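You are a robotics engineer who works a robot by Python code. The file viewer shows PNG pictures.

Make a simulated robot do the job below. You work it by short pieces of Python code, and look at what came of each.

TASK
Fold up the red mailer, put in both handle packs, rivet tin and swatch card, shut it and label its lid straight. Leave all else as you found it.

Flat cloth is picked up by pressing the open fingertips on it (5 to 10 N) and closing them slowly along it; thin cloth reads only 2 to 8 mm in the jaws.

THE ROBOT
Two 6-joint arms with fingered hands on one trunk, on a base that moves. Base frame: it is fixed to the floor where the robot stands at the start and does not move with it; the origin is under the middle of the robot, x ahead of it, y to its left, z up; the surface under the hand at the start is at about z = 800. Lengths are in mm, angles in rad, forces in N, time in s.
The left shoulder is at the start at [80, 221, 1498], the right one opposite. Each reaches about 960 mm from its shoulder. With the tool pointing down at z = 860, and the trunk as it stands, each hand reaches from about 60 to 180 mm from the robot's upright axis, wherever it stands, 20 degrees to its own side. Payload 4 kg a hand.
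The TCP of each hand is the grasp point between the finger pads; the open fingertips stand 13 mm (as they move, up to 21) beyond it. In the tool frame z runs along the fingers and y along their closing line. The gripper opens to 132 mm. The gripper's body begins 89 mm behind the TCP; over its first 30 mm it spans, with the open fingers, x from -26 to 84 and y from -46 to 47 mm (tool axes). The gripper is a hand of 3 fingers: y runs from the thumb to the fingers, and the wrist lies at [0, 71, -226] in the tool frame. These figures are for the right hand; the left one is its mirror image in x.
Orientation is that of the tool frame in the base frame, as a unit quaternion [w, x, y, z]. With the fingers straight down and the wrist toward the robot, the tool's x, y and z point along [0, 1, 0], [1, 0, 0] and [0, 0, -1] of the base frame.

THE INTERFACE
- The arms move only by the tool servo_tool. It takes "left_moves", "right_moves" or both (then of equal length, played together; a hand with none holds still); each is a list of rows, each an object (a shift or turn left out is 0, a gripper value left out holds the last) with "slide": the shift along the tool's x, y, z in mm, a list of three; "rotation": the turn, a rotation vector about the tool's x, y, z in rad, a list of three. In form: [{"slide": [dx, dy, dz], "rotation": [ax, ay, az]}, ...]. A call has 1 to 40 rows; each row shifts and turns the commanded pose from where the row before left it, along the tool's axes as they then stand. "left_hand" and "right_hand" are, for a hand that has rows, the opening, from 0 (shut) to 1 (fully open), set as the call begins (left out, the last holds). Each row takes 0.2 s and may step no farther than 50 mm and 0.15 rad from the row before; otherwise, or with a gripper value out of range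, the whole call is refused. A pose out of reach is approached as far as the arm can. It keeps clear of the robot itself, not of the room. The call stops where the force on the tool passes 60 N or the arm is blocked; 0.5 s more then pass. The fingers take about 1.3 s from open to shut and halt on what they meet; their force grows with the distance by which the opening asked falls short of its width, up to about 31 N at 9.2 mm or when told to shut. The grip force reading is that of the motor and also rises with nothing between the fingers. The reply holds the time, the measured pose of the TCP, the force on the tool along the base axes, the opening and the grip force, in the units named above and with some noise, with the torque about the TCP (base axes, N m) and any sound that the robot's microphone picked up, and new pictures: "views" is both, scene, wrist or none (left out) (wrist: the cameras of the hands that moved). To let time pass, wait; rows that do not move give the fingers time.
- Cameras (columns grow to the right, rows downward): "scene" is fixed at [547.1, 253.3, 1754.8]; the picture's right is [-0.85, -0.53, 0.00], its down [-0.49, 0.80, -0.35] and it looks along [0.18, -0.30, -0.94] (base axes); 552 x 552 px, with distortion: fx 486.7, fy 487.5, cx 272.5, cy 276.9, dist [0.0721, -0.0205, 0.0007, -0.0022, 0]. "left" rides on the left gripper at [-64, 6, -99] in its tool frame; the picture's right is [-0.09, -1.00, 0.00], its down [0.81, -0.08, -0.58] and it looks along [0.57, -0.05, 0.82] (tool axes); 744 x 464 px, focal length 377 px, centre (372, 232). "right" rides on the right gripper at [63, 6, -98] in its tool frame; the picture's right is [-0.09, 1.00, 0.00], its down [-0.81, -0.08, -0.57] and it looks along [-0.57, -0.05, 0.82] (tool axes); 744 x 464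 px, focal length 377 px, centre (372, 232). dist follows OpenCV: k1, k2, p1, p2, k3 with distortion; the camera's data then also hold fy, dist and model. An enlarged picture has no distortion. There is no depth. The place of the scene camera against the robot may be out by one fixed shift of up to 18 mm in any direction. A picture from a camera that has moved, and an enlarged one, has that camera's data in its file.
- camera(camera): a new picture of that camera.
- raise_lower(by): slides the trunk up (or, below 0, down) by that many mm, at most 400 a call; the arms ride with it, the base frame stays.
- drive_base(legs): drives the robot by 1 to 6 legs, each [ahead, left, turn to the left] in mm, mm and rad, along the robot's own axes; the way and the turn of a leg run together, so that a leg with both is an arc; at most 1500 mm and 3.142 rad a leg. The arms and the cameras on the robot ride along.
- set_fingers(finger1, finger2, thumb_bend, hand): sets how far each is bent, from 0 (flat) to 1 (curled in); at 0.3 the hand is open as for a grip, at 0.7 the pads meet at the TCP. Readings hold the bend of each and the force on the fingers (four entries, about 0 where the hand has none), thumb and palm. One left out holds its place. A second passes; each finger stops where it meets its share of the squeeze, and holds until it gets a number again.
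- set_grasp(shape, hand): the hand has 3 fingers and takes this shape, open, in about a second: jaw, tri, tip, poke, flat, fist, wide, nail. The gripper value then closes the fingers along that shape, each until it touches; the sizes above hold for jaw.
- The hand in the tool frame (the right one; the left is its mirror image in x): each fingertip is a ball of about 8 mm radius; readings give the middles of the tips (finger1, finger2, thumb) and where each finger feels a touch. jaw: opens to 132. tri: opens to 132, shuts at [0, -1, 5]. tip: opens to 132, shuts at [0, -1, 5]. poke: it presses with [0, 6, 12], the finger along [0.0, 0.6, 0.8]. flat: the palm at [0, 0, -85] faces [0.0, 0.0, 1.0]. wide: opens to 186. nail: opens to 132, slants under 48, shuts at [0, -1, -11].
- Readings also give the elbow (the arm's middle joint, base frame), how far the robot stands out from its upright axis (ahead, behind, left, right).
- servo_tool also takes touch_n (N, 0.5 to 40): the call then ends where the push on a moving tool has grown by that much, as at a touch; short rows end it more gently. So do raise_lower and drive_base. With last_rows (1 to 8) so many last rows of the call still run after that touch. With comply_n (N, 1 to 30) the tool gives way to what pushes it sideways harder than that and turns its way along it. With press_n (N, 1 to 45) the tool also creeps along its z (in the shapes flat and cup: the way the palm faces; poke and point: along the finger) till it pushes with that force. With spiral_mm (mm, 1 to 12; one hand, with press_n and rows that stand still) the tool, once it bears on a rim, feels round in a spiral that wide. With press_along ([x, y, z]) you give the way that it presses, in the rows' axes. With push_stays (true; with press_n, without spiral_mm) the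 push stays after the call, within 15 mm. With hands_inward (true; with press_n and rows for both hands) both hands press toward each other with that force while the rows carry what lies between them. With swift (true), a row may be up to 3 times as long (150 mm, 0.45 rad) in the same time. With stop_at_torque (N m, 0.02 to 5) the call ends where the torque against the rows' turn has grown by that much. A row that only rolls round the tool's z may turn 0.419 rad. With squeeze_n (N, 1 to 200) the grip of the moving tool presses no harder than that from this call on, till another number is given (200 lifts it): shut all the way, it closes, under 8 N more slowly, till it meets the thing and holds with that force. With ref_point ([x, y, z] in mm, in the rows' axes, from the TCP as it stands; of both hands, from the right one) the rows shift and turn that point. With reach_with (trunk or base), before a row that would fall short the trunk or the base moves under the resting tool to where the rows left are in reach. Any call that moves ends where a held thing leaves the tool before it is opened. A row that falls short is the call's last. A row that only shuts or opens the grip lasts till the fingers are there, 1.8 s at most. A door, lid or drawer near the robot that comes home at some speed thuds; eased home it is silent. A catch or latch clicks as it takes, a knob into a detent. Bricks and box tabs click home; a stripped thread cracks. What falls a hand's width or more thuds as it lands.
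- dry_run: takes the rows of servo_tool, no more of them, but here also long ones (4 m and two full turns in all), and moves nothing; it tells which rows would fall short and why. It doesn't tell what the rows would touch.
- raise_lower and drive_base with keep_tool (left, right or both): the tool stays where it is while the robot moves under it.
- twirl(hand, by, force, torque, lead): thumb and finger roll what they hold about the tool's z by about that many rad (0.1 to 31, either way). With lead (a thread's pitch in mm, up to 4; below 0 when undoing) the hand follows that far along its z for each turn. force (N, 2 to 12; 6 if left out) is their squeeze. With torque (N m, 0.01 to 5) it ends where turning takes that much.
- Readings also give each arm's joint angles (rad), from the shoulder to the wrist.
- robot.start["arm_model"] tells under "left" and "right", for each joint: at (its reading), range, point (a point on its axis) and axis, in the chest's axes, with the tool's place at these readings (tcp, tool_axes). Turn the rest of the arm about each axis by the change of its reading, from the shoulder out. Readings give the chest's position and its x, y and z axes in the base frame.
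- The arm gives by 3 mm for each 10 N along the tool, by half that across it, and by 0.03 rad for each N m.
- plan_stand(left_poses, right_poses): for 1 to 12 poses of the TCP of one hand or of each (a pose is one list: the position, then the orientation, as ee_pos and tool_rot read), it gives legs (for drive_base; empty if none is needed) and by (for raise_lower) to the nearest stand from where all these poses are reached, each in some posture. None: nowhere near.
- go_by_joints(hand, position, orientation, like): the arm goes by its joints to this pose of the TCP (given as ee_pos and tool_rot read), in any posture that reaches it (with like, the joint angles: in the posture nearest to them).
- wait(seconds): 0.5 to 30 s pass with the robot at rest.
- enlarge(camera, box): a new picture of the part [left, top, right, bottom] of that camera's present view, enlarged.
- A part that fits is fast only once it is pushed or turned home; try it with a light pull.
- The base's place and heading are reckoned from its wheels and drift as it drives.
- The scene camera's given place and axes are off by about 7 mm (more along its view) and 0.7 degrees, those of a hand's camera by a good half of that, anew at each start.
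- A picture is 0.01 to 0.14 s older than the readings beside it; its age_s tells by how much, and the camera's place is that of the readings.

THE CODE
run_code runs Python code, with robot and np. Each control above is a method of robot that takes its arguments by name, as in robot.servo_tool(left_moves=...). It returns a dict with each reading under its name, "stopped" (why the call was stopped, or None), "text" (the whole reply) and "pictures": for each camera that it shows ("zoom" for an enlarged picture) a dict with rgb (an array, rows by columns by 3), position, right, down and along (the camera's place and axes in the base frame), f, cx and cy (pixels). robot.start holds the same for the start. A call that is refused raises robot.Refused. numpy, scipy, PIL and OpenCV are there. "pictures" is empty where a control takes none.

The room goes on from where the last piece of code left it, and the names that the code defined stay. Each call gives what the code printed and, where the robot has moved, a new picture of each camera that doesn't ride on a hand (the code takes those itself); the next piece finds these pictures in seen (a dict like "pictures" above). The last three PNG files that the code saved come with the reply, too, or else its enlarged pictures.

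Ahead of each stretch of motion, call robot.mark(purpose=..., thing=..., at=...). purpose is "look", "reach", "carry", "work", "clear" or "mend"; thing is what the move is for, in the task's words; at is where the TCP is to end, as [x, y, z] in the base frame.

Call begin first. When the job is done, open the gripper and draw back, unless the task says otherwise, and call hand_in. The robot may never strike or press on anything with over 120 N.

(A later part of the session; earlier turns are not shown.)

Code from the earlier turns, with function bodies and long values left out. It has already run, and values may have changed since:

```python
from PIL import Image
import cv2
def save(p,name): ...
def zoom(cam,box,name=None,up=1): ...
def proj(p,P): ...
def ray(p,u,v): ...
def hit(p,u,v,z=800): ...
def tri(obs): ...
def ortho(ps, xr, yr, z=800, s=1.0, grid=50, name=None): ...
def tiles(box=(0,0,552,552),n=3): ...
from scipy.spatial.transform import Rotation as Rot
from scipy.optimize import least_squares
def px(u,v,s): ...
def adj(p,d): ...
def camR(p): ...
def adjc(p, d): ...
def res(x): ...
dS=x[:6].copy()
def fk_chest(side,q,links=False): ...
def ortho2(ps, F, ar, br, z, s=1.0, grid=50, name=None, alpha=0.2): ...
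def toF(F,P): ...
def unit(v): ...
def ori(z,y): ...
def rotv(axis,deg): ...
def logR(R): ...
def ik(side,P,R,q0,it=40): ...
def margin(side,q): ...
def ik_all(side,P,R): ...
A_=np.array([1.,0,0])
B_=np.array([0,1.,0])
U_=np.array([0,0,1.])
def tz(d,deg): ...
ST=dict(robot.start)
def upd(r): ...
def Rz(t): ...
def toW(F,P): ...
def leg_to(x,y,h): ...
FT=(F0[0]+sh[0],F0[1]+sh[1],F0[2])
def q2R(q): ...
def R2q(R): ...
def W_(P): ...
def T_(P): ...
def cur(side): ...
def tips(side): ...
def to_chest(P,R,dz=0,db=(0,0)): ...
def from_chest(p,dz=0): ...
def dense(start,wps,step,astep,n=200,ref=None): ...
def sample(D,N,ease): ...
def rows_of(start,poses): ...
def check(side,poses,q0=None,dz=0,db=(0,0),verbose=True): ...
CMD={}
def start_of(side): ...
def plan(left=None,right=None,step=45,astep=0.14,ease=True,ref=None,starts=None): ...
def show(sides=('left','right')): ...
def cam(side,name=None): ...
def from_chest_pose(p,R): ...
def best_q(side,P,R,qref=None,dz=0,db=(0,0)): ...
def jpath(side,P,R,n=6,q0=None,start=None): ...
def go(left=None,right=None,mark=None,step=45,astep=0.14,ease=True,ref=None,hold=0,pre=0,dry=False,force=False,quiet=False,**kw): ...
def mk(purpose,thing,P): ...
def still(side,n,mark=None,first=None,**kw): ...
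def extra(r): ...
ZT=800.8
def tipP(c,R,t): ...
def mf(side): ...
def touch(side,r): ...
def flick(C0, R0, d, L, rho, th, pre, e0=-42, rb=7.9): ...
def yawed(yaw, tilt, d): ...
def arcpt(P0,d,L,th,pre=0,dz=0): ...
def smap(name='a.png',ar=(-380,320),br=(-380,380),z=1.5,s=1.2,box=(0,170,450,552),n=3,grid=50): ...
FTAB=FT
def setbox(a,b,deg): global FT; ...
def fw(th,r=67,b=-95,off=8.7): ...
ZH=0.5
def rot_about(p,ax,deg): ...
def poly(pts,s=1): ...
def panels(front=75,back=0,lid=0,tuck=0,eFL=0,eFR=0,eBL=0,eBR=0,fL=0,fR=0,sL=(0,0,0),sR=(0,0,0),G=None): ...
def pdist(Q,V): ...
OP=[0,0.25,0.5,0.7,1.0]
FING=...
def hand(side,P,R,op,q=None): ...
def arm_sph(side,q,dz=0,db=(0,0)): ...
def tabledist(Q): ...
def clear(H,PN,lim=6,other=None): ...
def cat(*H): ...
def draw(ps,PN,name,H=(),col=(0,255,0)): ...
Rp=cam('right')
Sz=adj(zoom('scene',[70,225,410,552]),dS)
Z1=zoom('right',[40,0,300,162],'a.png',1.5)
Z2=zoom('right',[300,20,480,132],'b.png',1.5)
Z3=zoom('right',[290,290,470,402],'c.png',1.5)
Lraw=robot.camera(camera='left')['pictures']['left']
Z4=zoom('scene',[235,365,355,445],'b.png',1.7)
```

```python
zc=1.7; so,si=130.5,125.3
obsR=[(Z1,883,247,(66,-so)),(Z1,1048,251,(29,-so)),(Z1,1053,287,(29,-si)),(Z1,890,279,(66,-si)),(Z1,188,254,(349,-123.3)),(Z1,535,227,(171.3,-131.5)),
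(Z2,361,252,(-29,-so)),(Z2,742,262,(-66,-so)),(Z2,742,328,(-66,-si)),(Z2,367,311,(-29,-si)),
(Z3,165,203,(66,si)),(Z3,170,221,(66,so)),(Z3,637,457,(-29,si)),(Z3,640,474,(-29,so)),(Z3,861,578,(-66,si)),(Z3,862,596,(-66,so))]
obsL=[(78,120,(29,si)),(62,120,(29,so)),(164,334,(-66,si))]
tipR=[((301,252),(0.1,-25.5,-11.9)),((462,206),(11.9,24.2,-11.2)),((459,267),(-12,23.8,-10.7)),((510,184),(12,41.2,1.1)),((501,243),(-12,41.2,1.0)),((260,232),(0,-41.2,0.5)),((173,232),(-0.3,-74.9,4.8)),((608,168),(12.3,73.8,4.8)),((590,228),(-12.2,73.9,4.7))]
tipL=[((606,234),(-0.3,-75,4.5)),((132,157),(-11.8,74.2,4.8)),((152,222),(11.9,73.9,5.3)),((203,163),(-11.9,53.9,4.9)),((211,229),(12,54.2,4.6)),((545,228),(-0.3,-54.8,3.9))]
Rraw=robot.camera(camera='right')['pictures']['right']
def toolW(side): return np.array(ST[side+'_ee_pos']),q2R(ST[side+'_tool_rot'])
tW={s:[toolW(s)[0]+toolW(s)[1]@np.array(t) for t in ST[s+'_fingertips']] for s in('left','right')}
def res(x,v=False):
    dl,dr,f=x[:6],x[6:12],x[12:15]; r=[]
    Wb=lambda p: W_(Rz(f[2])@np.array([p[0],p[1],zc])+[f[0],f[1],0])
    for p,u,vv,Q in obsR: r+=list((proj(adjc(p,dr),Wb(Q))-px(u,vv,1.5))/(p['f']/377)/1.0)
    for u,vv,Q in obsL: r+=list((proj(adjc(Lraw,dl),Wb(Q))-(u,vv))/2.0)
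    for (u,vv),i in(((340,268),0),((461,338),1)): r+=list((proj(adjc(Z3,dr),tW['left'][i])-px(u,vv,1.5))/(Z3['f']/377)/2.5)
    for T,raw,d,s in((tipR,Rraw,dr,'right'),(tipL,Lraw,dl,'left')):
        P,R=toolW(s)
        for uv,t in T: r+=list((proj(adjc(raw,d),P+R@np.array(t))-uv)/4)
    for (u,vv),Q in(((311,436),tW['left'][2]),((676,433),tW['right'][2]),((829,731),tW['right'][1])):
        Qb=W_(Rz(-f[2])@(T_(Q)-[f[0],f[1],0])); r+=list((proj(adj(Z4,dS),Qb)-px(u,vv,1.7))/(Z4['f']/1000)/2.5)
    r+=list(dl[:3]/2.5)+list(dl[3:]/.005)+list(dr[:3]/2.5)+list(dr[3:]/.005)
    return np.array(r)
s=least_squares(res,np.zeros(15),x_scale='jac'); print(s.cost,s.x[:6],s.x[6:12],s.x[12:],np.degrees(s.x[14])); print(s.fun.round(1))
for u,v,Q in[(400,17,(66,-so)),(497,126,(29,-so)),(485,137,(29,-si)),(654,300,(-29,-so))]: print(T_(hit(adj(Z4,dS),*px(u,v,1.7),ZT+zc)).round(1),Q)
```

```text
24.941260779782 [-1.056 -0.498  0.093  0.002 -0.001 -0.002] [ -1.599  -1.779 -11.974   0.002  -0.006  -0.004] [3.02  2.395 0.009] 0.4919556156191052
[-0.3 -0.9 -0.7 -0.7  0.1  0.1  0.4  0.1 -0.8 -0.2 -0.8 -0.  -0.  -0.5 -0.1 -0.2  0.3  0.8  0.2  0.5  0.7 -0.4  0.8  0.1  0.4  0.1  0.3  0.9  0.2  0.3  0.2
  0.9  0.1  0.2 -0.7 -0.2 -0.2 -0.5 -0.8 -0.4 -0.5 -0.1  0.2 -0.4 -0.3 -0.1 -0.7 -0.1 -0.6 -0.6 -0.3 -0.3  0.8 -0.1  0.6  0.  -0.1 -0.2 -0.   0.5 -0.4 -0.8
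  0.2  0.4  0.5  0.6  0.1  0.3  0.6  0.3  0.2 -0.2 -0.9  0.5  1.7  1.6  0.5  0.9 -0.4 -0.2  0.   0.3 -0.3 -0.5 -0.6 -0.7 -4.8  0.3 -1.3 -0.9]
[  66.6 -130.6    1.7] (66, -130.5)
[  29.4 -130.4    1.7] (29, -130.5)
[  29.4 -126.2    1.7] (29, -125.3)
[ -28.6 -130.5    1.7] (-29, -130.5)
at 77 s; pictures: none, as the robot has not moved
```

```python
dL=s.x[:6].copy(); dR=s.x[6:12].copy(); SC0=np.array([547.1,253.3,1754.8])
def redrift(f):
    global FT,FTAB,dS
    o=np.array([FT[0],FT[1],0]); Rr=Rz(f[2]); t=Rz(FT[2])@np.array([f[0],f[1],0]); X=lambda p: o+t+Rr@(np.array(p)-o)
    p=X([FTAB[0],FTAB[1],0]); FTAB=(p[0],p[1],FTAB[2]+f[2]); p=X(o); FT=(p[0],p[1],FT[2]+f[2])
    dS=np.r_[X(SC0+dS[:3])-SC0,logR(Rr@Rot.from_rotvec(dS[3:]).as_matrix())]; CMD.clear()
redrift(s.x[12:]); show()
Rp=cam('right'); draw(Rp,panels(front=77),'a.png')
for zz in(76,78,80): print(T_(hit(adjc(Z2,dR),*px(812,640,1.5),ZT+zz)))
print('table edge a at b=-300,0,300',[T_(toW(FTAB,(-228,b,0))).round(1) for b in(-300,0,300)])
def lidgrip(th,gam,roll,r=105,b=124,G=None,op=0.35,lag=0):
    t=np.radians(th); er=np.array([np.cos(t),0,np.sin(t)]); n=np.array([-np.sin(t),0,np.cos(t)]); g=np.radians(gam)
    ro=np.radians(roll); er2=np.array([np.cos(ro),0,np.sin(ro)]); n2=np.array([-np.sin(ro),0,np.cos(ro)])
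    R=ori(-B_*np.cos(g)-er2*np.sin(g),n2); yt=np.interp(op,OP,FING[:,2,0])
    C=np.array([90,0,ZH])+r*er-9.3*n+(b-5)*B_
    if G is not None: C=G[:3,:3]@C+G[:3,3]; R=G[:3,:3]@R
    return tipP(C,R,(0,-yt,4.5))
EDGE=-63.
def Gs(t): return rot_about((EDGE,0,-1),-B_,t)
def app(G,pose): return (G[:3,:3]@np.array(pose[0],float)+G[:3,3],G[:3,:3]@pose[1])
H2a=(np.array([-6,-20,14.]),yawed(180,0,A_)); H2b=(np.array([8,-243,14.]),rotv(Rz(np.radians(150))@A_,-12)@yawed(150,0,A_)); print(H2b[1][:,2])
seq=[('see',Gs(19),-7,lidgrip(-7,15,5,G=Gs(19)),app(Gs(19),H2a))]+[(f'th{t}',None,t,lidgrip(t,g,ro),h) for t,g,ro,h in[(33,15,33,H2a),(65,15,60,H2a),(98,15,80,H2a),(40,15,40,H2b),(90,18,75,H2b),(120,22,88,H2b),(140,25,92,H2b)]]
for dz in(-150,-200,-250):
    print('dz',dz)
    for nm,G,t,pl,pr in seq:
        ql=best_q('left',*pl,qref=[0,.8,0,.6,1,-1.4,0],dz=dz); qr=best_q('right',*pr,dz=dz)
        print(' ',nm,None if ql is None else (round(margin('left',ql),2),ql.round(2)),None if qr is None else (round(margin('right',qr),2),qr.round(2)))
        if dz==-250:
            PN=panels(back=t,lid=8 if t>0 else -3,G=G); hl=hand('left',*pl,0.35); hr=hand('right',*pr,1.0)
            if qr is not None: hr=cat(hr,arm_sph('right',qr,dz))
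            print('     L',pl[0].round(0),clear(hl,PN,other=hr),'R',clear(hr,PN))
```

```text
left: P[ 5.8 34.  13.9] z[ 0.  0. -1.] y[0.05 1.   0.  ] F[-1.4 -0.9 24.2] w131.8 gf0.1 ff[9.6, 4.6, 0.0, 0.0, 10.1, 0.1] tips[[22.1, 107.2, 8.1], [-2.5, 107.9, 8.9], [2.6, -41.4, 9.4]]
right: P[-97.7 -96.9  83.4] z[ 0.59 -0.01 -0.81] y[-0.81  0.01 -0.59] F[-0.1  0.3 -0.3] w65.9 gf0.1 ff[0.0, 0.0, 0.0, 0.1, 0.1, 0.0] tips[[-130.9, -108.4, 58.2], [-130.5, -84.4, 58.6], [-64.2, -97.2, 107.4]]
[-113.249 -131.204   76.   ]
[-114.371 -131.996   78.   ]
[-115.493 -132.789   80.   ]
table edge a at b=-300,0,300 [array([ -74.2, -294.8,    0. ]), array([-61.3,   4.9,   0. ]), array([-48.5, 304.7,   0. ])]
[ 0.104  0.18  -0.978]
dz -150
  see (np.float64(0.55), array([ 0.22,  0.73,  0.  ,  0.6 ,  0.84, -1.46, -2.34])) (np.float64(0.57), array([-0.65, -0.16,  0.  ,  1.98, -0.62, -0.98, -2.43]))
  th33 (np.float64(0.57), array([ 0.22,  0.64,  0.  ,  0.74,  0.88, -1.39, -2.44])) (np.float64(0.35), array([-0.54,  0.02,  0.  ,  1.84, -0.32, -1.25, -2.65]))
  th65 (np.float64(0.39), array([ 0.26,  0.3 ,  0.  ,  1.36,  1.01, -1.32, -2.61])) (np.float64(0.35), array([-0.54,  0.02,  0.  ,  1.84, -0.32, -1.25, -2.65]))
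  th98 (np.float64(0.1), array([ 0.3 ,  0.05,  0.  ,  1.64,  1.18, -1.21, -2.91])) (np.float64(0.35), array([-0.54,  0.02,  0.  ,  1.84, -0.32, -1.25, -2.65]))
  th40 (np.float64(0.55), array([ 0.23,  0.53,  0.  ,  0.94,  0.91, -1.39, -2.46])) (np.float64(0.32), array([ 0.09, -0.09,  0.  ,  1.95, -0.1 , -1.15, -2.68]))
  th90 (np.float64(0.2), array([ 0.28,  0.12,  0.  ,  1.62,  1.07, -1.26, -2.8 ])) (np.float64(0.32), array([ 0.09, -0.09,  0.  ,  1.95, -0.1 , -1.15, -2.68]))
  th120 (np.float64(0.77), array([ 0.31, -0.08,  0.  ,  1.79, -1.98,  1.18,  0.08])) (np.float64(0.32), array([ 0.09, -0.09,  0.  ,  1.95, -0.1 , -1.15, -2.68]))
  th140 (np.float64(0.73), array([ 0.32, -0.17,  0.  ,  1.84, -1.96,  1.15, -0.06])) (np.float64(0.32), array([ 0.09, -0.09,  0.  ,  1.95, -0.1 , -1.15, -2.68]))
dz -200
  see (np.float64(0.41), array([ 0.22,  0.67,  0.  ,  0.87,  0.84, -1.59, -2.19])) (np.float64(0.46), array([-0.65, -0.13,  0.  ,  2.1 , -0.57, -1.11, -2.52]))
  th33 (np.float64(0.5), array([ 0.22,  0.59,  0.  ,  0.97,  0.87, -1.51, -2.29])) (np.float64(0.3), array([-0.54,  0.06,  0.  ,  1.95, -0.31, -1.39, -2.7 ]))
  th65 (np.float64(0.52), array([ 0.26,  0.3 ,  0.  ,  1.49,  0.98, -1.39, -2.49])) (np.float64(0.3), array([-0.54,  0.06,  0.  ,  1.95, -0.31, -1.39, -2.7 ]))
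  th98 (np.float64(0.23), array([ 0.3 ,  0.07,  0.  ,  1.77,  1.13, -1.27, -2.77])) (np.float64(0.3), array([-0.54,  0.06,  0.  ,  1.95, -0.31, -1.39, -2.7 ]))
  th40 (np.float64(0.52), array([ 0.23,  0.51,  0.  ,  1.12,  0.89, -1.49, -2.33])) (np.float64(0.31), array([ 0.09, -0.05,  0.  ,  2.06, -0.1 , -1.3 , -2.69]))
  th90 (np.float64(0.33), array([ 0.28,  0.13,  0.  ,  1.74,  1.04, -1.33, -2.67])) (np.float64(0.31), array([ 0.09, -0.05,  0.  ,  2.06, -0.1 , -1.3 , -2.69]))
  th120 (np.float64(0.08), array([ 0.31, -0.06,  0.  ,  1.92,  1.11, -1.25, -2.92])) (np.float64(0.31), array([ 0.09, -0.05,  0.  ,  2.06, -0.1 , -1.3 , -2.69]))
  th140 (np.float64(0.59), array([ 0.32, -0.16,  0.  ,  1.98, -2.01,  1.21,  0.09])) (np.float64(0.31), array([ 0.09, -0.05,  0.  ,  2.06, -0.1 , -1.3 , -2.69]))
dz -250
  see (np.float64(0.31), array([ 0.22,  0.65,  0.  ,  1.04,  0.85, -1.7 , -2.07])) (np.float64(0.36), array([-0.65, -0.08,  0.  ,  2.21, -0.53, -1.24, -2.61]))
     L [174. 123.  92.] {'thD-lid': 1.1, 'thT-lid': -1.1, 'thP-flapL': 3.1, 'thD-flapL': 1.1, 'thT-flapL': -0.1} R {'f1D-base': 4.7, 'f1T-base': -0.6, 'f2D-base': 4.7, 'f2T-base': -0.6, 'thD-base': 4.7, 'thT-base': -0.6, 'f1T-front': 2.8, 'f2T-front': 2.8}
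  th33 (np.float64(0.4), array([ 0.22,  0.58,  0.  ,  1.13,  0.86, -1.61, -2.18])) (np.float64(0.26), array([-0.53,  0.11,  0.  ,  2.05, -0.3 , -1.53, -2.74]))
     L [167. 123.  76.] {'thT-lid': 3.4, 'thT-flapL': 4.1} R {'f1D-base': 4.7, 'f1T-base': -0.6, 'f2D-base': 4.7, 'f2T-base': -0.6, 'thD-base': 4.7, 'thT-base': -0.6, 'f1T-front': 2.8, 'f2T-front': 2.8, 'thT-table': 2.2}
  th65 (np.float64(0.54), array([ 0.26,  0.33,  0.  ,  1.61,  0.96, -1.47, -2.37])) (np.float64(0.26), array([-0.53,  0.11,  0.  ,  2.05, -0.3 , -1.53, -2.74]))
     L [117. 123. 108.] {'thT-lid': 3.4, 'thT-flapL': 4.1} R {'f1D-base': 4.7, 'f1T-base': -0.6, 'f2D-base': 4.7, 'f2T-base': -0.6, 'thD-base': 4.7, 'thT-base': -0.6, 'f1T-front': 2.8, 'f2T-front': 2.8, 'thT-table': 2.2}
  th98 (np.float64(0.37), array([ 0.3 ,  0.1 ,  0.  ,  1.88,  1.1 , -1.33, -2.63])) (np.float64(0.26), array([-0.53,  0.11,  0.  ,  2.05, -0.3 , -1.53, -2.74]))
     L [ 54. 123. 112.] {'thT-lid': 3.4, 'thT-flapL': 4.1} R {'f1D-base': 4.7, 'f1T-base': -0.6, 'f2D-base': 4.7, 'f2T-base': -0.6, 'thD-base': 4.7, 'thT-base': -0.6, 'f1T-front': 2.8, 'f2T-front': 2.8, 'thT-table': 2.2}
  th40 (np.float64(0.43), array([ 0.23,  0.52,  0.  ,  1.26,  0.89, -1.58, -2.22])) (np.float64(0.29), array([ 0.09,  0.  ,  0.  ,  2.16, -0.09, -1.45, -2.71]))
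     L [158. 123.  85.] {'thT-lid': 3.4, 'thT-flapL': 4.1} R {'f1D-outerR': 2.2, 'f1T-outerR': -3.0, 'f2T-outerR': 2.0, 'f1D-spineR': 2.2, 'f1T-spineR': -2.7, 'f1D-innerR': 3.9, 'f1T-innerR': 1.6, 'thD-innerR': 4.7, 'thT-innerR': -0.5, 'f1D-table': 5.0, 'f1T-table': -0.2, 'f2T-table': 4.8, 'thT-table': 2.3}
  th90 (np.float64(0.46), array([ 0.28,  0.17,  0.  ,  1.85,  1.01, -1.4 , -2.55])) (np.float64(0.29), array([ 0.09,  0.  ,  0.  ,  2.16, -0.09, -1.45, -2.71]))
     L [ 70. 123. 115.] {'thT-lid': 3.4, 'thT-flapL': 4.1} R {'f1D-outerR': 2.2, 'f1T-outerR': -3.0, 'f2T-outerR': 2.0, 'f1D-spineR': 2.2, 'f1T-spineR': -2.7, 'f1D-innerR': 3.9, 'f1T-innerR': 1.6, 'thD-innerR': 4.7, 'thT-innerR': -0.5, 'f1D-table': 5.0, 'f1T-table': -0.2, 'f2T-table': 4.8, 'thT-table': 2.3}
  th120 (np.float64(0.22), array([ 0.31, -0.03,  0.  ,  2.04,  1.07, -1.31, -2.78])) (np.float64(0.29), array([ 0.09,  0.  ,  0.  ,  2.16, -0.09, -1.45, -2.71]))
     L [ 15. 123.  99.] {'thT-lid': 3.4, 'f2P-flapL': -2.2, 'thT-flapL': 4.1, 'body-flapL': 2.8} R {'f1D-outerR': 2.2, 'f1T-outerR': -3.0, 'f2T-outerR': 2.0, 'f1D-spineR': 2.2, 'f1T-spineR': -2.7, 'f1D-innerR': 3.9, 'f1T-innerR': 1.6, 'thD-innerR': 4.7, 'thT-innerR': -0.5, 'f1D-table': 5.0, 'f1T-table': -0.2, 'f2T-table': 4.8, 'thT-table': 2.3}
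  th140 (np.float64(0.09), array([ 0.32, -0.14,  0.  ,  2.1 ,  1.08, -1.28, -2.91])) (np.float64(0.29), array([ 0.09,  0.  ,  0.  ,  2.16, -0.09, -1.45, -2.71]))
     L [-15. 123.  76.] {'f2D-lid': 2.7, 'f2T-lid': 3.8, 'thT-lid': 3.4, 'f1P-flapL': -4.0, 'f2P-flapL': -11.6, 'f2M-flapL': -8.7, 'f2D-flapL': 1.7, 'thT-flapL': 4.1} R {'f1D-outerR': 2.2, 'f1T-outerR': -3.0, 'f2T-outerR': 2.0, 'f1D-spineR': 2.2, 'f1T-spineR': -2.7, 'f1D-innerR': 3.9, 'f1T-innerR': 1.6, 'thD-innerR': 4.7, 'thT-innerR': -0.5, 'f1D-table': 5.0, 'f1T-table': -0.2, 'f2T-table': 4.8, 'thT-table': 2.3}
at 77 s; pictures: a.png
```

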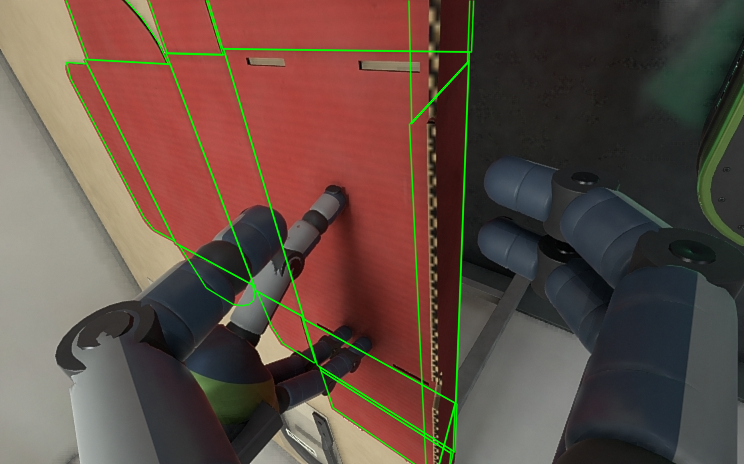

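```python
MIR=np.diag([1.,-1,1])
def mir(pose): return (MIR@np.array(pose[0],float),MIR@pose[1]@np.diag([-1.,1,1]))
eP=T_(toW(FTAB,(-228,0,-1))); eD=unit(T_(toW(FTAB,(-228,100,-1)))-eP)
def Gs(t): return rot_about(eP,-eD,t)
def lidR(th,gam,roll,r=105,b=124,op=0.5,G=None):
    p=mir(lidgrip(th,gam,roll,r=r,b=b,op=op)); return p if G is None else app(G,p)
H1a=(np.array([-13.,35,14.]),yawed(140,0,A_)); H1b=(np.array([11.,262,14.]),rotv(Rz(np.radians(155))@A_,-10)@yawed(155,0,A_)); print(H1b[1][:,2])
seq=[('pre',Gs(0),0,lidR(-7,15,5,b=212,G=Gs(19)),H1a),('see',Gs(19),-7,lidR(-7,15,5,G=Gs(19)),app(Gs(19),H1a))]+[(f'th{t}',None,t,lidR(t,g,ro,b=b),h) for t,g,ro,b,h in[(33,15,33,124,H1a),(65,15,60,124,H1a),(98,15,80,124,H1a),(40,15,40,124,H1b),(90,16,80,124,H1b),(120,18,92,126,H1b),(140,18,98,130,H1b)]]
for dz in(-200,-240):
    print('dz',dz)
    for nm,G,t,pr,pl in seq:
        qr=best_q('right',*pr,qref=[0,.8,0,.6,1,-1.4,-2],dz=dz); ql=best_q('left',*pl,dz=dz)
        print(' ',nm,None if ql is None else (round(float(margin('left',ql)),2),ql.round(2)),None if qr is None else (round(float(margin('right',qr)),2),qr.round(2)))
        if dz==-240:
            PN=panels(front=73,back=t,lid=8 if t>0 else 0,G=G); hl=hand('left',*pl,1.0); hr=hand('right',*pr,0.5)
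            if ql is not None: hl=cat(hl,arm_sph('left',ql,dz))
            print('     R',pr[0].round(0),clear(hr,PN,other=hl),'L',{k:v for k,v in clear(hl,PN,12).items() if not k.endswith(('base','table','innerL','spineL'))})
```

```text
[ 0.073  0.157 -0.985]
dz -200
  pre (0.08, array([-0.41,  0.01,  0.  ,  2.01,  0.16, -1.34,  2.92])) (0.21, array([ 0.31,  1.01,  0.  ,  0.25,  0.79, -1.54, -2.52]))
  see (0.07, array([-0.51, -0.19,  0.  ,  2.16, -0.03, -1.  ,  2.93])) (0.41, array([ 0.17,  0.78,  0.  ,  0.71,  0.82, -1.6 , -2.26]))
  th33 (0.08, array([-0.41,  0.01,  0.  ,  2.01,  0.16, -1.34,  2.92])) (0.48, array([ 0.19,  0.69,  0.  ,  0.82,  0.87, -1.53, -2.37]))
  th65 (0.08, array([-0.41,  0.01,  0.  ,  2.01,  0.16, -1.34,  2.92])) (0.46, array([ 0.23,  0.37,  0.  ,  1.41,  1.  , -1.45, -2.54]))
  th98 (0.08, array([-0.41,  0.01,  0.  ,  2.01,  0.16, -1.34,  2.92])) (0.19, array([ 0.29,  0.13,  0.  ,  1.7 ,  1.17, -1.34, -2.81]))
  th40 (0.38, array([ 0.1 , -0.1 ,  0.  ,  2.11,  0.19, -1.33,  2.62])) (0.49, array([ 0.19,  0.6 ,  0.  ,  1.  ,  0.9 , -1.52, -2.4 ]))
  th90 (0.38, array([ 0.1 , -0.1 ,  0.  ,  2.11,  0.19, -1.33,  2.62])) (0.19, array([ 0.27,  0.17,  0.  ,  1.66,  1.15, -1.33, -2.81]))
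  th120 (0.38, array([ 0.1 , -0.1 ,  0.  ,  2.11,  0.19, -1.33,  2.62])) (0.71, array([ 0.33, -0.01,  0.  ,  1.8 , -1.87,  1.29,  0.07]))
  th140 (0.38, array([ 0.1 , -0.1 ,  0.  ,  2.11,  0.19, -1.33,  2.62])) (0.72, array([ 0.38, -0.1 ,  0.  ,  1.8 , -1.77,  1.29, -0.13]))
dz -240
  pre (0.06, array([-0.41,  0.05,  0.  ,  2.09,  0.16, -1.46,  2.94])) (0.29, array([ 0.31,  0.88,  0.  ,  0.63,  0.8 , -1.71, -2.33]))
     R [ 170. -210.  103.] {} L {'f2D-front': 8.5, 'f2T-front': 5.4}
  see (0.07, array([-0.51, -0.15,  0.  ,  2.25, -0.02, -1.13,  2.93])) (0.31, array([ 0.17,  0.75,  0.  ,  0.87,  0.83, -1.69, -2.16]))
     R [ 170. -122.  102.] {'thD-lid': 1.8, 'thT-lid': 0.2, 'thP-flapR': -0.1, 'thM-flapR': 4.9, 'thD-flapR': 1.7, 'thT-flapR': 0.8} L {'f2D-front': 8.5, 'f2T-front': 5.4}
  th33 (0.06, array([-0.41,  0.05,  0.  ,  2.09,  0.16, -1.46,  2.94])) (0.4, array([ 0.19,  0.67,  0.  ,  0.97,  0.87, -1.61, -2.27]))
     R [ 162. -123.   85.] {'thD-lid': 5.5, 'thT-lid': 3.5, 'thD-flapR': 5.5, 'thT-flapR': 4.0} L {'f2D-front': 8.5, 'f2T-front': 5.4}
  th65 (0.06, array([-0.41,  0.05,  0.  ,  2.09,  0.16, -1.46,  2.94])) (0.5, array([ 0.23,  0.39,  0.  ,  1.5 ,  0.99, -1.5 , -2.45]))
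     R [ 108. -123.  113.] {'thD-lid': 5.6, 'thT-lid': 3.5, 'thD-flapR': 5.6, 'thT-flapR': 4.0} L {'f2D-front': 8.5, 'f2T-front': 5.4}
  th98 (0.06, array([-0.41,  0.05,  0.  ,  2.09,  0.16, -1.46,  2.94])) (0.3, array([ 0.29,  0.15,  0.  ,  1.79,  1.15, -1.39, -2.71]))
     R [  44. -123.  114.] {'thD-lid': 5.8, 'thT-lid': 3.5, 'thD-flapR': 5.7, 'thT-flapR': 4.0} L {'f2D-front': 8.5, 'f2T-front': 5.4}
  th40 (0.36, array([ 0.1 , -0.05,  0.  ,  2.2 ,  0.18, -1.45,  2.64])) (0.42, array([ 0.19,  0.59,  0.  ,  1.13,  0.9 , -1.59, -2.31]))
     R [ 151. -123.   93.] {'thD-lid': 5.5, 'thT-lid': 3.5, 'thD-flapR': 5.5, 'thT-flapR': 4.0} L {'thD-outerL': 10.9, 'thT-outerL': 7.8}
  th90 (0.36, array([ 0.1 , -0.05,  0.  ,  2.2 ,  0.18, -1.45,  2.64])) (0.29, array([ 0.27,  0.19,  0.  ,  1.75,  1.13, -1.38, -2.71]))
     R [  59. -123.  114.] {'thD-lid': 5.7, 'thT-lid': 3.5, 'thD-flapR': 5.7, 'thT-flapR': 4.0} L {'thD-earBL': 11.7, 'thT-earBL': 10.3, 'thD-outerL': 10.9, 'thT-outerL': 7.8}
  th120 (0.36, array([ 0.1 , -0.05,  0.  ,  2.2 ,  0.18, -1.45,  2.64])) (0.05, array([ 0.33,  0.01,  0.  ,  1.9 ,  1.24, -1.33, -2.95]))
     R [   5. -125.   96.] {'thT-lid': 3.5, 'thD-flapR': 5.9, 'thT-flapR': 3.6} L {'thM-earBL': 3.5, 'thD-earBL': 5.7, 'thT-earBL': 7.4, 'neck-flapL': 11.1, 'thD-outerL': 10.9, 'thT-outerL': 7.8}
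  th140 (0.36, array([ 0.1 , -0.05,  0.  ,  2.2 ,  0.18, -1.45,  2.64])) (0.65, array([ 0.38, -0.09,  0.  ,  1.91, -1.8 ,  1.31, -0.01]))
     R [ -25. -129.   71.] {'thT-lid': 3.8, 'f2P-flapR': -0.1, 'thD-flapR': 5.8, 'thT-flapR': 3.6} L {'thM-earBL': 9.6, 'thD-earBL': 6.2, 'thT-earBL': 6.4, 'thD-outerL': 10.9, 'thT-outerL': 7.8}
at 77 s; pictures: none, as the robot has not moved
```

```python
pre=lidR(-7,15,5,b=214,G=Gs(19)); tgt=(pre[0]+[-12,-6,240],rotv(U_,-2.4)@pre[1])
w=[((-112,-112,135),yawed(178,35,A_))]; q0=best_q('right',*w[0])
w+=jpath('right',*tgt,n=5,q0=q0,start=w[0])
for p in w: print(np.round(p[0]),p[1][:,2].round(2),p[1][:,1].round(2),clear(hand('right',*p,0.5),panels(front=73),15,other=hand('left',*cur('left'),1.0)))
go(right=w,dry=True)
go(right=w,mark=('reach','red mailer back wall'))
P,R=cur('left'); Rd=rotv(U_,-2.45)
r=go(left=[(Rd@P+[-12,0,0],Rd@R)],step=5,astep=0.02,press_n=12,push_stays=True,mark=('work','red mailer'))
T5=smap('a.png',ar=(-220,440),br=(-340,340),s=1.3)
```

```text
[-112 -112  135] [ 0.57  0.   -0.82] [-0.82  0.03 -0.57] {}
[ -61. -126.   60.] [ 0.32 -0.01 -0.95] [-0.84  0.47 -0.28] {'f1P-front': 13.6, 'f1M-front': -5.0, 'f1D-front': -8.8, 'f1T-front': -6.3, 'f2P-front': 14.0, 'f2M-front': -8.2, 'f2D-front': -5.2, 'f2T-front': 5.0, 'f1M-earFR': 7.6, 'f1D-earFR': 4.7, 'f1T-earFR': 4.4}
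[ -12. -120.   28.] [ 0.04  0.2  -0.98] [-0.68  0.72  0.12] {'thT-base': 14.2, 'thD-outerR': 14.0, 'thT-outerR': 9.5, 'thT-table': 12.3}
[  49. -113.   65.] [-0.13  0.54 -0.83] [-0.48  0.7   0.53] {}
[ 116. -138.  176.] [-0.18  0.84 -0.51] [-0.36  0.43  0.83] {}
[ 158. -218.  343.] [-0.19  0.97 -0.12] [-0.41  0.03  0.91] {}
 right: n=21 ik err 0.1 margin 0.25 jump 0.14 q_end [ 0.33  0.79  0.    0.8   0.81 -1.76 -2.26]
DRY ['every row is in reach']
  right err [ 1.4 -0.1  0.2] [ 0.1  0.1 -0.2]
 >> None ['left_touch: [[-10.9, 75.2, 12.1], [12.7, 77.2, 10.9], [-0.1, -74.9, 10.1]]']
right: P[ 159.2 -218.5  343.5] z[-0.19  0.97 -0.12] y[-0.4   0.03  0.91] F[ 0.6  0.1 -0.5] w66.0 gf0.1 ff[0.1, 0.0, 0.1, 0.0, 0.0, 0.0] tips[[131.5, -218.9, 375.4], [153.1, -213.8, 385.8], [176.0, -219.6, 305.9]]
  left err [ 0.5 -0.7  0. ] [-0.1 -0.  -0.7]
 >> None ['left_touch: [[-11.0, 73.0, 11.9], [11.9, 72.3, 13.8], [-0.4, -73.1, 11.8]]']
left: P[-1.2 34.  14.3] z[ 0.01  0.   -1.  ] y[0.1 1.  0. ] F[ 5.6  0.8 14.6] w131.8 gf0.1 ff[4.9, 3.8, 0.0, 0.1, 5.4, 0.1] tips[[17.5, 104.0, 7.6], [-6.4, 106.2, 8.2], [-8.6, -38.6, 8.9]]
at 84 s; pictures: scene, a.png
```

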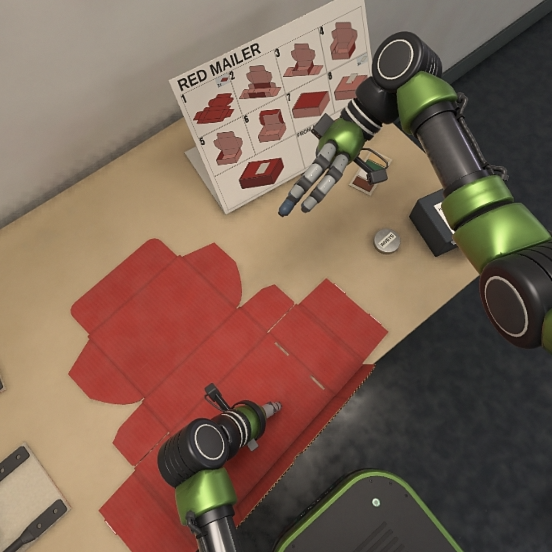

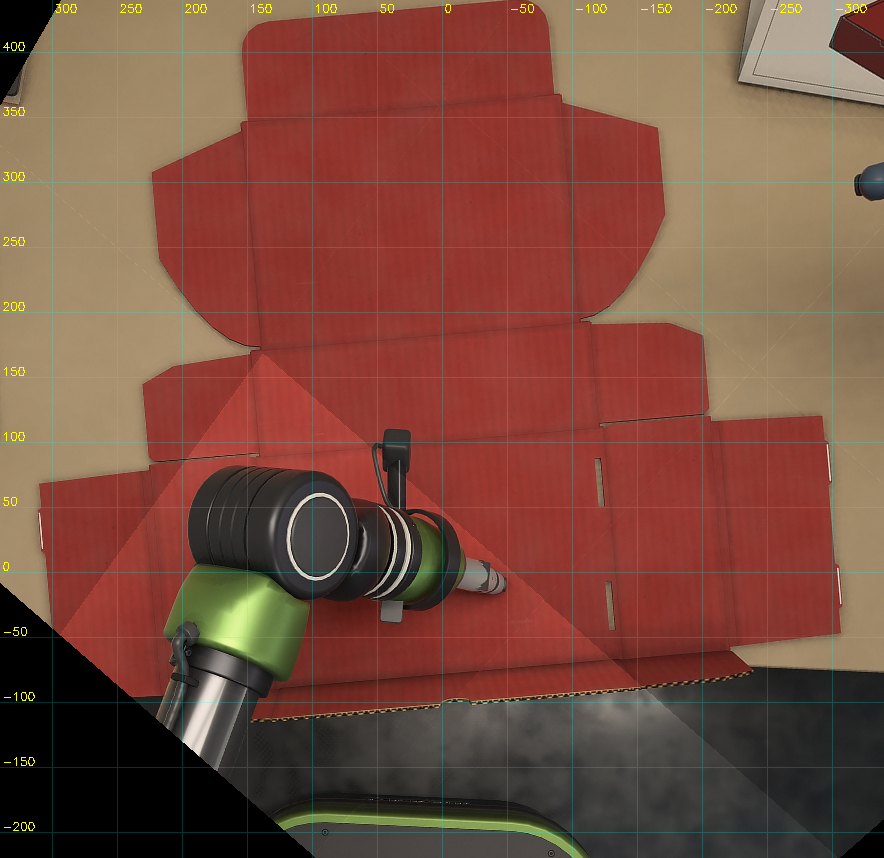

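```python
from scipy.optimize import minimize
def masks(p):
    im=p['rgb'].astype(float); r,g,b=im[...,0],im[...,1],im[...,2]
    red=(r>1.55*g)&(r>1.55*b)&(r>35); tab=(r>90)&(r>1.08*g)&(r<1.4*g)&(g>1.12*b)
    return red,tab
def Gp(x): T=np.eye(4); T[:3,:3]=Rz(np.radians(x[2])); T[:2,3]=x[:2]; return T
def sil(p,PN):
    im=np.zeros(p['rgb'].shape[:2],np.uint8); RW=Rz(FT[2]); o=np.array([FT[0],FT[1],ZT])
    for V in PN.values():
        n=unit(np.cross(V[1]-V[0],V[2]-V[0]))
        for s_ in(-1.1,1.1):
            uv=proj(p,(V+s_*n)@RW.T+o)
            if (uv[:,0]>-5000).all(): cv2.fillPoly(im,[np.int32(np.round(uv*16))],255,cv2.LINE_8,4)
    return im>0
BX=dict(front=73)
def fitbox(ps,free=(),x0=(0,0,0),pose=True,**fix):
    M=[masks(p) for p in ps]; base={**BX,**fix}
    def mkP(x):
        d=dict(base); d.update(zip(free,x[3:])); return panels(G=Gp(x[:3] if pose else x0),**d)
    def cost(x):
        PN=mkP(x); c=0
        for p,(red,tab) in zip(ps,M):
            m=sil(p,PN); c+=(m&tab).sum()+(red&~m).sum()+0.15*(m&~red&~tab).sum()
        return c
    x=np.r_[x0,[base.get(k,0) for k in free]].astype(float); best=cost(x); sc=np.r_[[1,1,0.3],np.full(len(free),1.5)]
    for st in(4,2,1,0.5,0.25):
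        imp=True
        while imp:
            imp=False
            for i in range(0 if pose else 3,len(x)):
                for sg in(1,-1):
                    y=x.copy(); y[i]+=sg*st*sc[i]; c=cost(y)
                    while c<best: x,best,imp=y,c,True; y=x.copy(); y[i]+=sg*st*sc[i]; c=cost(y)
    print('fit',x[:3].round(2),dict(zip(free,x[3:].round(1).tolist())),round(best)); return x,mkP(x)
def rebase(x):
    global FT
    p=W_((x[0],x[1],0)); FT=(p[0],p[1],FT[2]+np.radians(x[2])); CMD.clear()
    print('box in table frame',toF(FTAB,p)[:2].round(1),round(np.degrees(FT[2]-FTAB[2]),2))
def scn(box=(50,190,420,552)): return adj(zoom('scene',list(box)),dS)
def over(p,PN,name,size=900):
    q=dict(p); k=size/p['rgb'].shape[1]; q['rgb']=cv2.resize(p['rgb'],None,fx=k,fy=k,interpolation=cv2.INTER_CUBIC)
    q['f']=p['f']*k; q['cx']=(p['cx']+.5)*k-.5; q['cy']=(p['cy']+.5)*k-.5
    if 'fy' in p: q['fy']=p['fy']*k
    draw(q,PN,name)
def sweep(pl,PN,ops,lim=4,ignore=()):
    out={}
    N=len(list(pl.values())[0][1])
    for i in range(N):
        Hs={}
        for s_ in('left','right'):
            pose=pl[s_][1][i] if s_ in pl else cur(s_); op=ops.get(s_,ST[s_+'_grip_width']/132)
            Hs[s_]=hand(s_,*pose,op)
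        for s_ in pl:
            for k,v in clear(Hs[s_],PN,lim,other=Hs['left' if s_=='right' else 'right']).items():
                if any(g in k for g in ignore): continue
                k=s_[0]+':'+k
                if v<out.get(k,(99,0))[0]: out[k]=(v,i+1)
    return out
def free(left=None,right=None,ignore=(),lim=4,PN=None,**kw):
    pl=plan(left,right,kw.get('step',45),kw.get('astep',0.14),kw.get('ease',True),kw.get('ref'))
    c=sweep(pl,PN or panels(**BX),{s_:kw[s_+'_hand'] for s_ in pl if s_+'_hand' in kw},lim,ignore)
    if c:
        print('CLEARANCE',c)
        if not kw.get('dry'): raise RuntimeError('too close')
    return go(left,right,**kw)
S=scn(); x,PN=fitbox([S],x0=(10,1,5)); rebase(x)
c=toF(FTAB,W_((0,0,0))); dth=np.degrees(FT[2]-FTAB[2])
goal=T_(toW(FTAB,(-179,c[1],0))); Rd=rotv(U_,-dth-0.6); P,R=cur('left')
r=go(left=[(Rd@P+goal*[1,1,0],Rd@R)],step=7,astep=0.03,press_n=14,push_stays=True,mark=('mend','red mailer'))
S=scn(); x,PN=fitbox([S],x0=(goal[0],goal[1],-dth)); over(S,PN,'a.png'); rebase(x)
```

```text
fit [11.5  2.   5. ] {} 4451
box in table frame [-155.1    0.2] 7.45
  left err [-1.1 -0.1 -1.9] [0.  0.1 0.5]
 >> None ['left_touch: [[-11.4, 76.1, 10.6], [12.5, 75.9, 11.2], [-0.1, -77.0, 11.2]]']
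left: P[-30.   37.1  12.4] z[ 0.01  0.   -1.  ] y[0.31 0.95 0.  ] F[ 5.7 -0.8 14.4] w131.7 gf0.0 ff[1.9, 5.4, 0.0, 0.0, 7.3, 0.0] tips[[5.1, 105.2, 8.3], [-18.2, 110.7, 6.5], [-54.1, -36.1, 7.7]]
fit [-3.95  1.1  -0.4 ] {} 4425
box in table frame [-159.2    0.8] 7.05
at 86 s; pictures: scene, a.png
```

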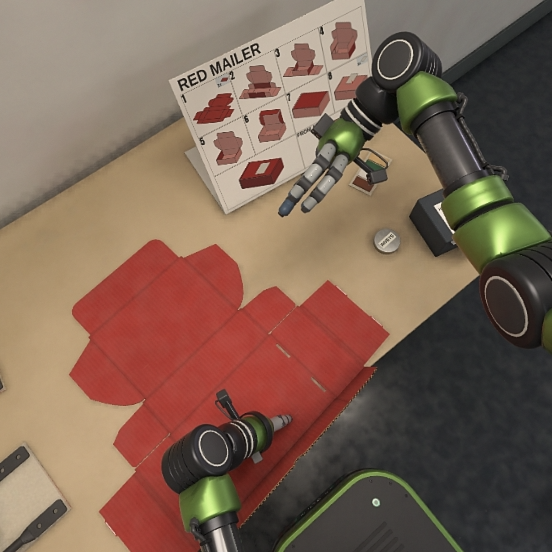

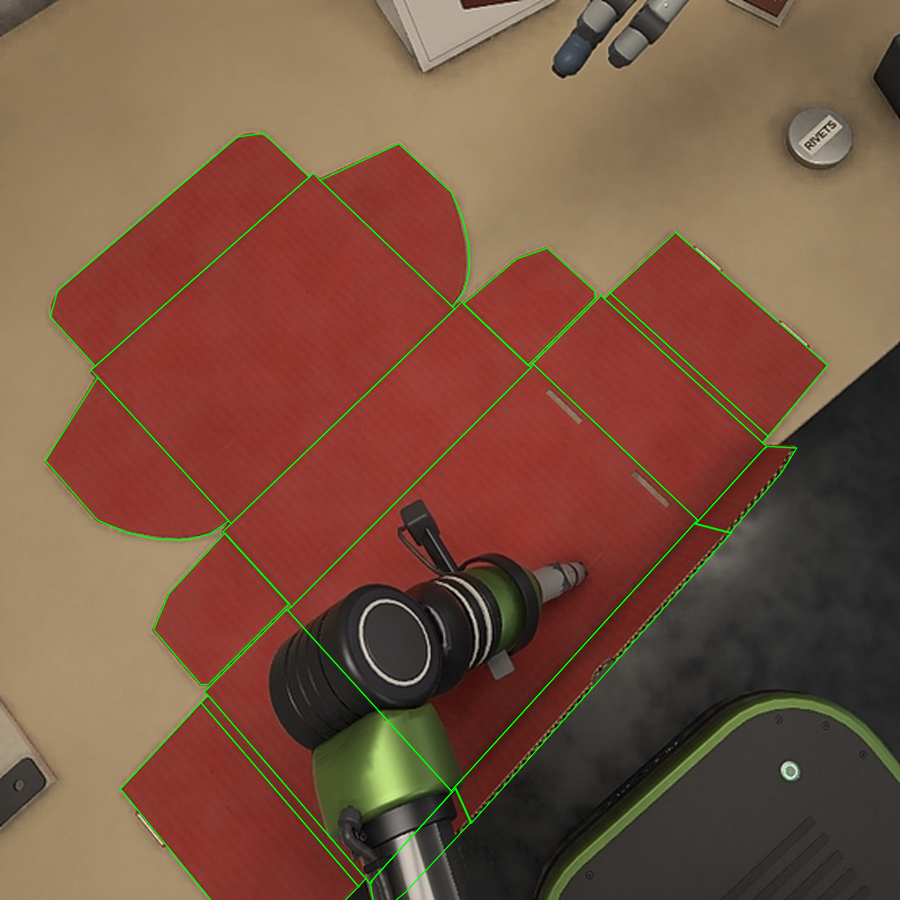

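```python
old=FT; setbox(-179,1.0,0)
G0=np.eye(4); G0[:3,:3]=Rz(old[2]-FT[2]); G0[:3,3]=T_(toW(old,(0,0,0)))
P,R=cur('left'); Rq_=yawed(85.4,0,A_); THL=np.array([-0.3,-75,4.5])
print(P.round(1),tips('left').round(1))
w=[(P+[-4,0,7],R),tipP((-62,-42,14),Rq_,THL),tipP((-84,-42,13),Rq_,THL)]
print(clear(hand('left',*w[1],1.0),panels(G=G0,**BX),8),clear(hand('left',*w[2],1.0),panels(**BX),8))
r=go(left=w,step=9,astep=0.06,mark=('mend','red mailer'))
S=scn(); x,PN=fitbox([S]); over(S,PN,'a.png')
```

```text
[-10.7  32.1  12.4] [[ 15.3 104.2   8.3]
 [ -8.5 106.6   6.5]
 [-25.1 -43.6   7.7]]
{'f1T-base': 3.9, 'f2T-base': 3.9, 'thT-base': 3.9, 'thM-front': 7.4, 'thD-front': -0.2, 'thT-front': -1.9, 'f1T-table': 6.7} {'f1T-base': 2.9, 'f2T-base': 2.9, 'thT-base': 2.9, 'f2M-front': 5.6, 'f2D-front': 0.9, 'f2T-front': -0.2, 'thM-front': 7.7, 'thD-front': 1.4, 'thT-front': -0.1}
  left err [-4.6  0.9 -4.4] [-0.2  0.3 -0.3]
 >> None ['left_touch: [[-11.5, 73.2, 11.4], [11.0, 73.5, 12.2], [3.3, -77.2, 10.8]]']
left: P[-82.9  33.7  13.1] z[-0.01 -0.   -1.  ] y[ 0.09  1.   -0.  ] F[ 1.4 -0.9  2.7] w129.7 gf0.1 ff[1.1, 0.3, 0.0, 0.0, 1.5, 0.1] tips[[-64.3, 106.6, 7.6], [-89.1, 107.3, 9.3], [-89.6, -41.1, 9.4]]
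fit [-11.5   0.    7.8] {} 3556
at 89 s; pictures: scene, a.png
```

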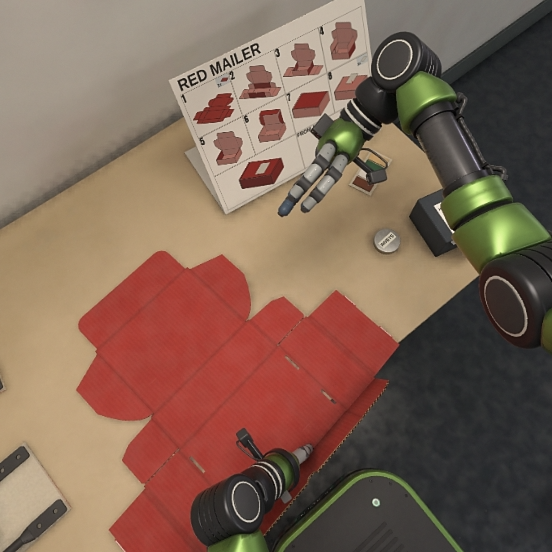

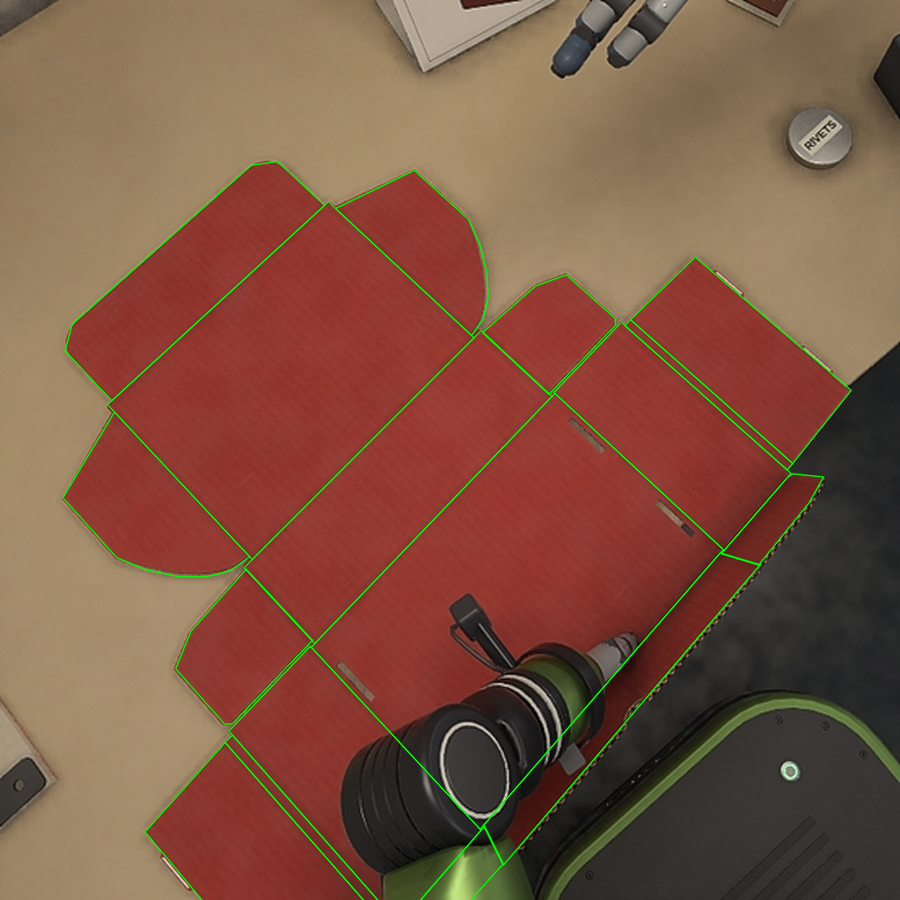

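```python
rebase(x); show()
eP=T_(toW(FTAB,(-228,0,-1))); eD=unit(T_(toW(FTAB,(-228,100,-1)))-eP); print(eP,eD)
PL0=cur('left'); DZ=-240
for t in(0,10,20):
    q=best_q('left',*app(Gs(t),PL0),dz=DZ); print(t,None if q is None else (margin('left',q).round(2),q.round(2)), None if q is None else arm_sph('left',q,DZ)[1][0].round(0))
pre=lidR(-7,15,8,b=210,G=Gs(18)); ins=lidR(-7,15,8,G=Gs(18))
for p in(pre,ins):
    q=best_q('right',*p,dz=DZ); print(p[0].round(0),margin('right',q).round(2),q.round(2),clear(hand('right',*p,0.5),panels(G=Gs(18),back=-7,**BX),10))
P,R=cur('right'); print(clear(hand('right',P+[0,0,DZ],R,0.5),panels(**BX),25))
```

```text
box in table frame [-190.5    1. ] 7.8
left: P[-66.1  43.   13.1] z[-0.01 -0.   -1.  ] y[ 0.22  0.98 -0.  ] F[ 1.2 -1.1  2.7] w129.7 gf0.1 ff[1.1, 0.3, 0.0, 0.0, 1.5, 0.1] tips[[-37.9, 112.8, 7.6], [-62.3, 116.8, 9.3], [-83.0, -30.1, 9.4]]
right: P[ 162.6 -240.4  342.6] z[-0.1   0.99 -0.12] y[-0.4   0.07  0.91] F[-0.   0.1  0.7] w66.0 gf0.1 ff[0.1, 0.1, 0.1, 0.0, 0.0, 0.0] tips[[135.0, -238.2, 374.5], [157.0, -235.2, 384.9], [179.2, -243.1, 305.0]]
[-37.289   4.099  -1.   ] [0.136 0.991 0.   ]
0 (np.float64(0.15), array([-0.35, -0.02,  0.  ,  2.18,  0.71, -1.86,  2.15])) [-319.  257.   81.]
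10 (np.float64(0.3), array([-0.4 , -0.13,  0.  ,  2.27,  0.6 , -1.71,  2.04])) [-355.  277.   80.]
20 (np.float64(0.24), array([-0.45, -0.25,  0.  ,  2.32,  0.51, -1.51,  1.94])) [-392.  303.   84.]
[ 170. -207.   96.] 0.28 [ 0.26  0.86  0.    0.68  0.78 -1.73 -2.38] {}
[ 171. -121.   93.] 0.29 [ 0.13  0.73  0.    0.92  0.8  -1.71 -2.21] {'thD-lid': 1.7, 'thT-lid': 0.2, 'thP-flapR': -1.0, 'thM-flapR': 4.0, 'thD-flapR': 1.6, 'thT-flapR': 0.8}
{}
at 89 s; pictures: none, as the robot has not moved
```

```python
mk('reach','red mailer back wall',cur('right')[0]+[0,0,DZ])
r=upd(robot.raise_lower(by=DZ,keep_tool='left')); CMD.clear(); extra(r); show(); print(ST['chest position'])
S=scn(); x,PN=fitbox([S])
```

```text
>> None ['left_touch: [[-12.0, 74.7, 12.0], [11.2, 74.0, 13.1], [2.2, -75.9, 11.3]]']
left: P[-66.4  42.9  13.2] z[-0.01  0.   -1.  ] y[0.22 0.98 0.  ] F[-0.2  0.3  2.9] w131.1 gf0.1 ff[1.7, 0.6, 0.0, 0.0, 0.6, 0.0] tips[[-38.1, 112.7, 8.1], [-61.9, 117.6, 8.8], [-83.3, -30.2, 9.1]]
right: P[ 161.5 -239.8  100.8] z[-0.1   0.99 -0.11] y[-0.4   0.07  0.92] F[ 0.  -0.1  0.4] w66.0 gf0.1 ff[0.0, 0.0, 0.0, 0.1, 0.1, 0.0] tips[[134.0, -237.7, 132.7], [156.0, -234.7, 143.1], [178.1, -242.4, 63.2]]
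[181.9, 361.1, 1258.4]
fit [0. 0. 0.] {} 3585
at 93 s; pictures: scene, 299_zoom.png
```

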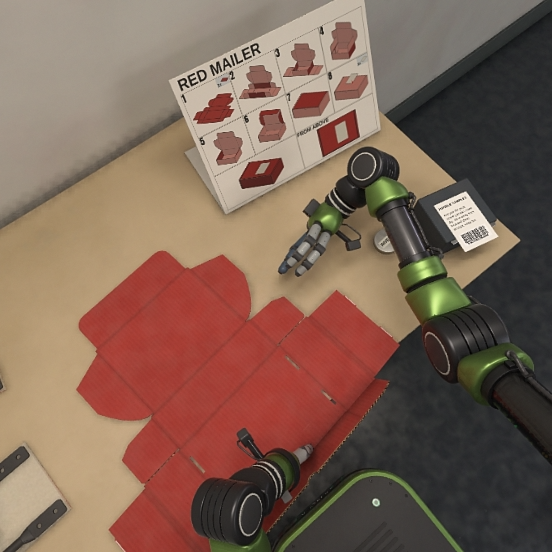

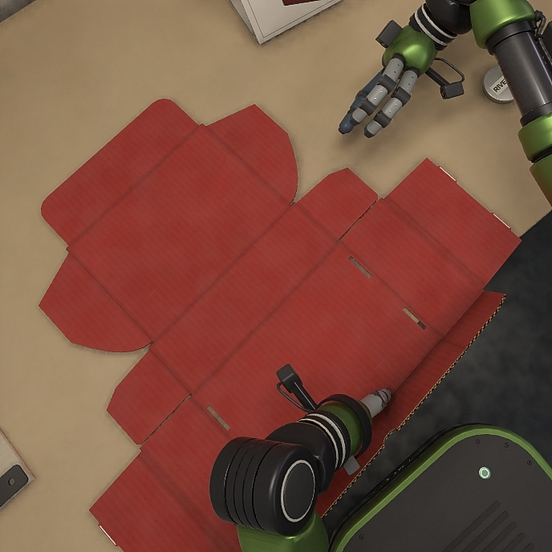

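```python
PL0=cur('left')
r=go(left=[app(Gs(t),PL0) for t in(5,10,15,19)],step=5,astep=0.05,hold=2,mark=('work','red mailer back wall')); print(mf('left'),touch('left',r))
Rp=cam('right'); S=scn()
PN=panels(G=Gs(17),back=-7,**BX); draw(Rp,PN,'a.png'); over(S,PN,'b.png')
```

```text
left err [-0.   0.2  1.2] [-0.3  0.4  0.2]
 >> None ['left_touch: [[-10.5, 73.6, 12.0], [11.9, 74.6, 12.1], [1.5, -74.0, 11.1]]']
left: P[-69.2  43.4   2.5] z[ 0.31 -0.04 -0.95] y[0.21 0.98 0.02] F[-0.7 -0.   3.6] w131.3 gf0.1 ff[1.3, 1.2, 0.0, 0.0, 1.8, 0.0] tips[[-40.5, 113.2, 3.1], [-63.4, 118.9, -4.3], [-84.1, -29.9, -3.0]]
[-0.52  0.36  4.31] [([-40.1, 112.6, -3.9], [0.4, -0.6, -7.0]), ([-60.6, 118.3, -11.0], [2.7, -0.6, -6.7]), ([-82.8, -29.0, -10.2], [1.3, 0.9, -7.2])]
at 95 s; pictures: scene, a.png, b.png
```

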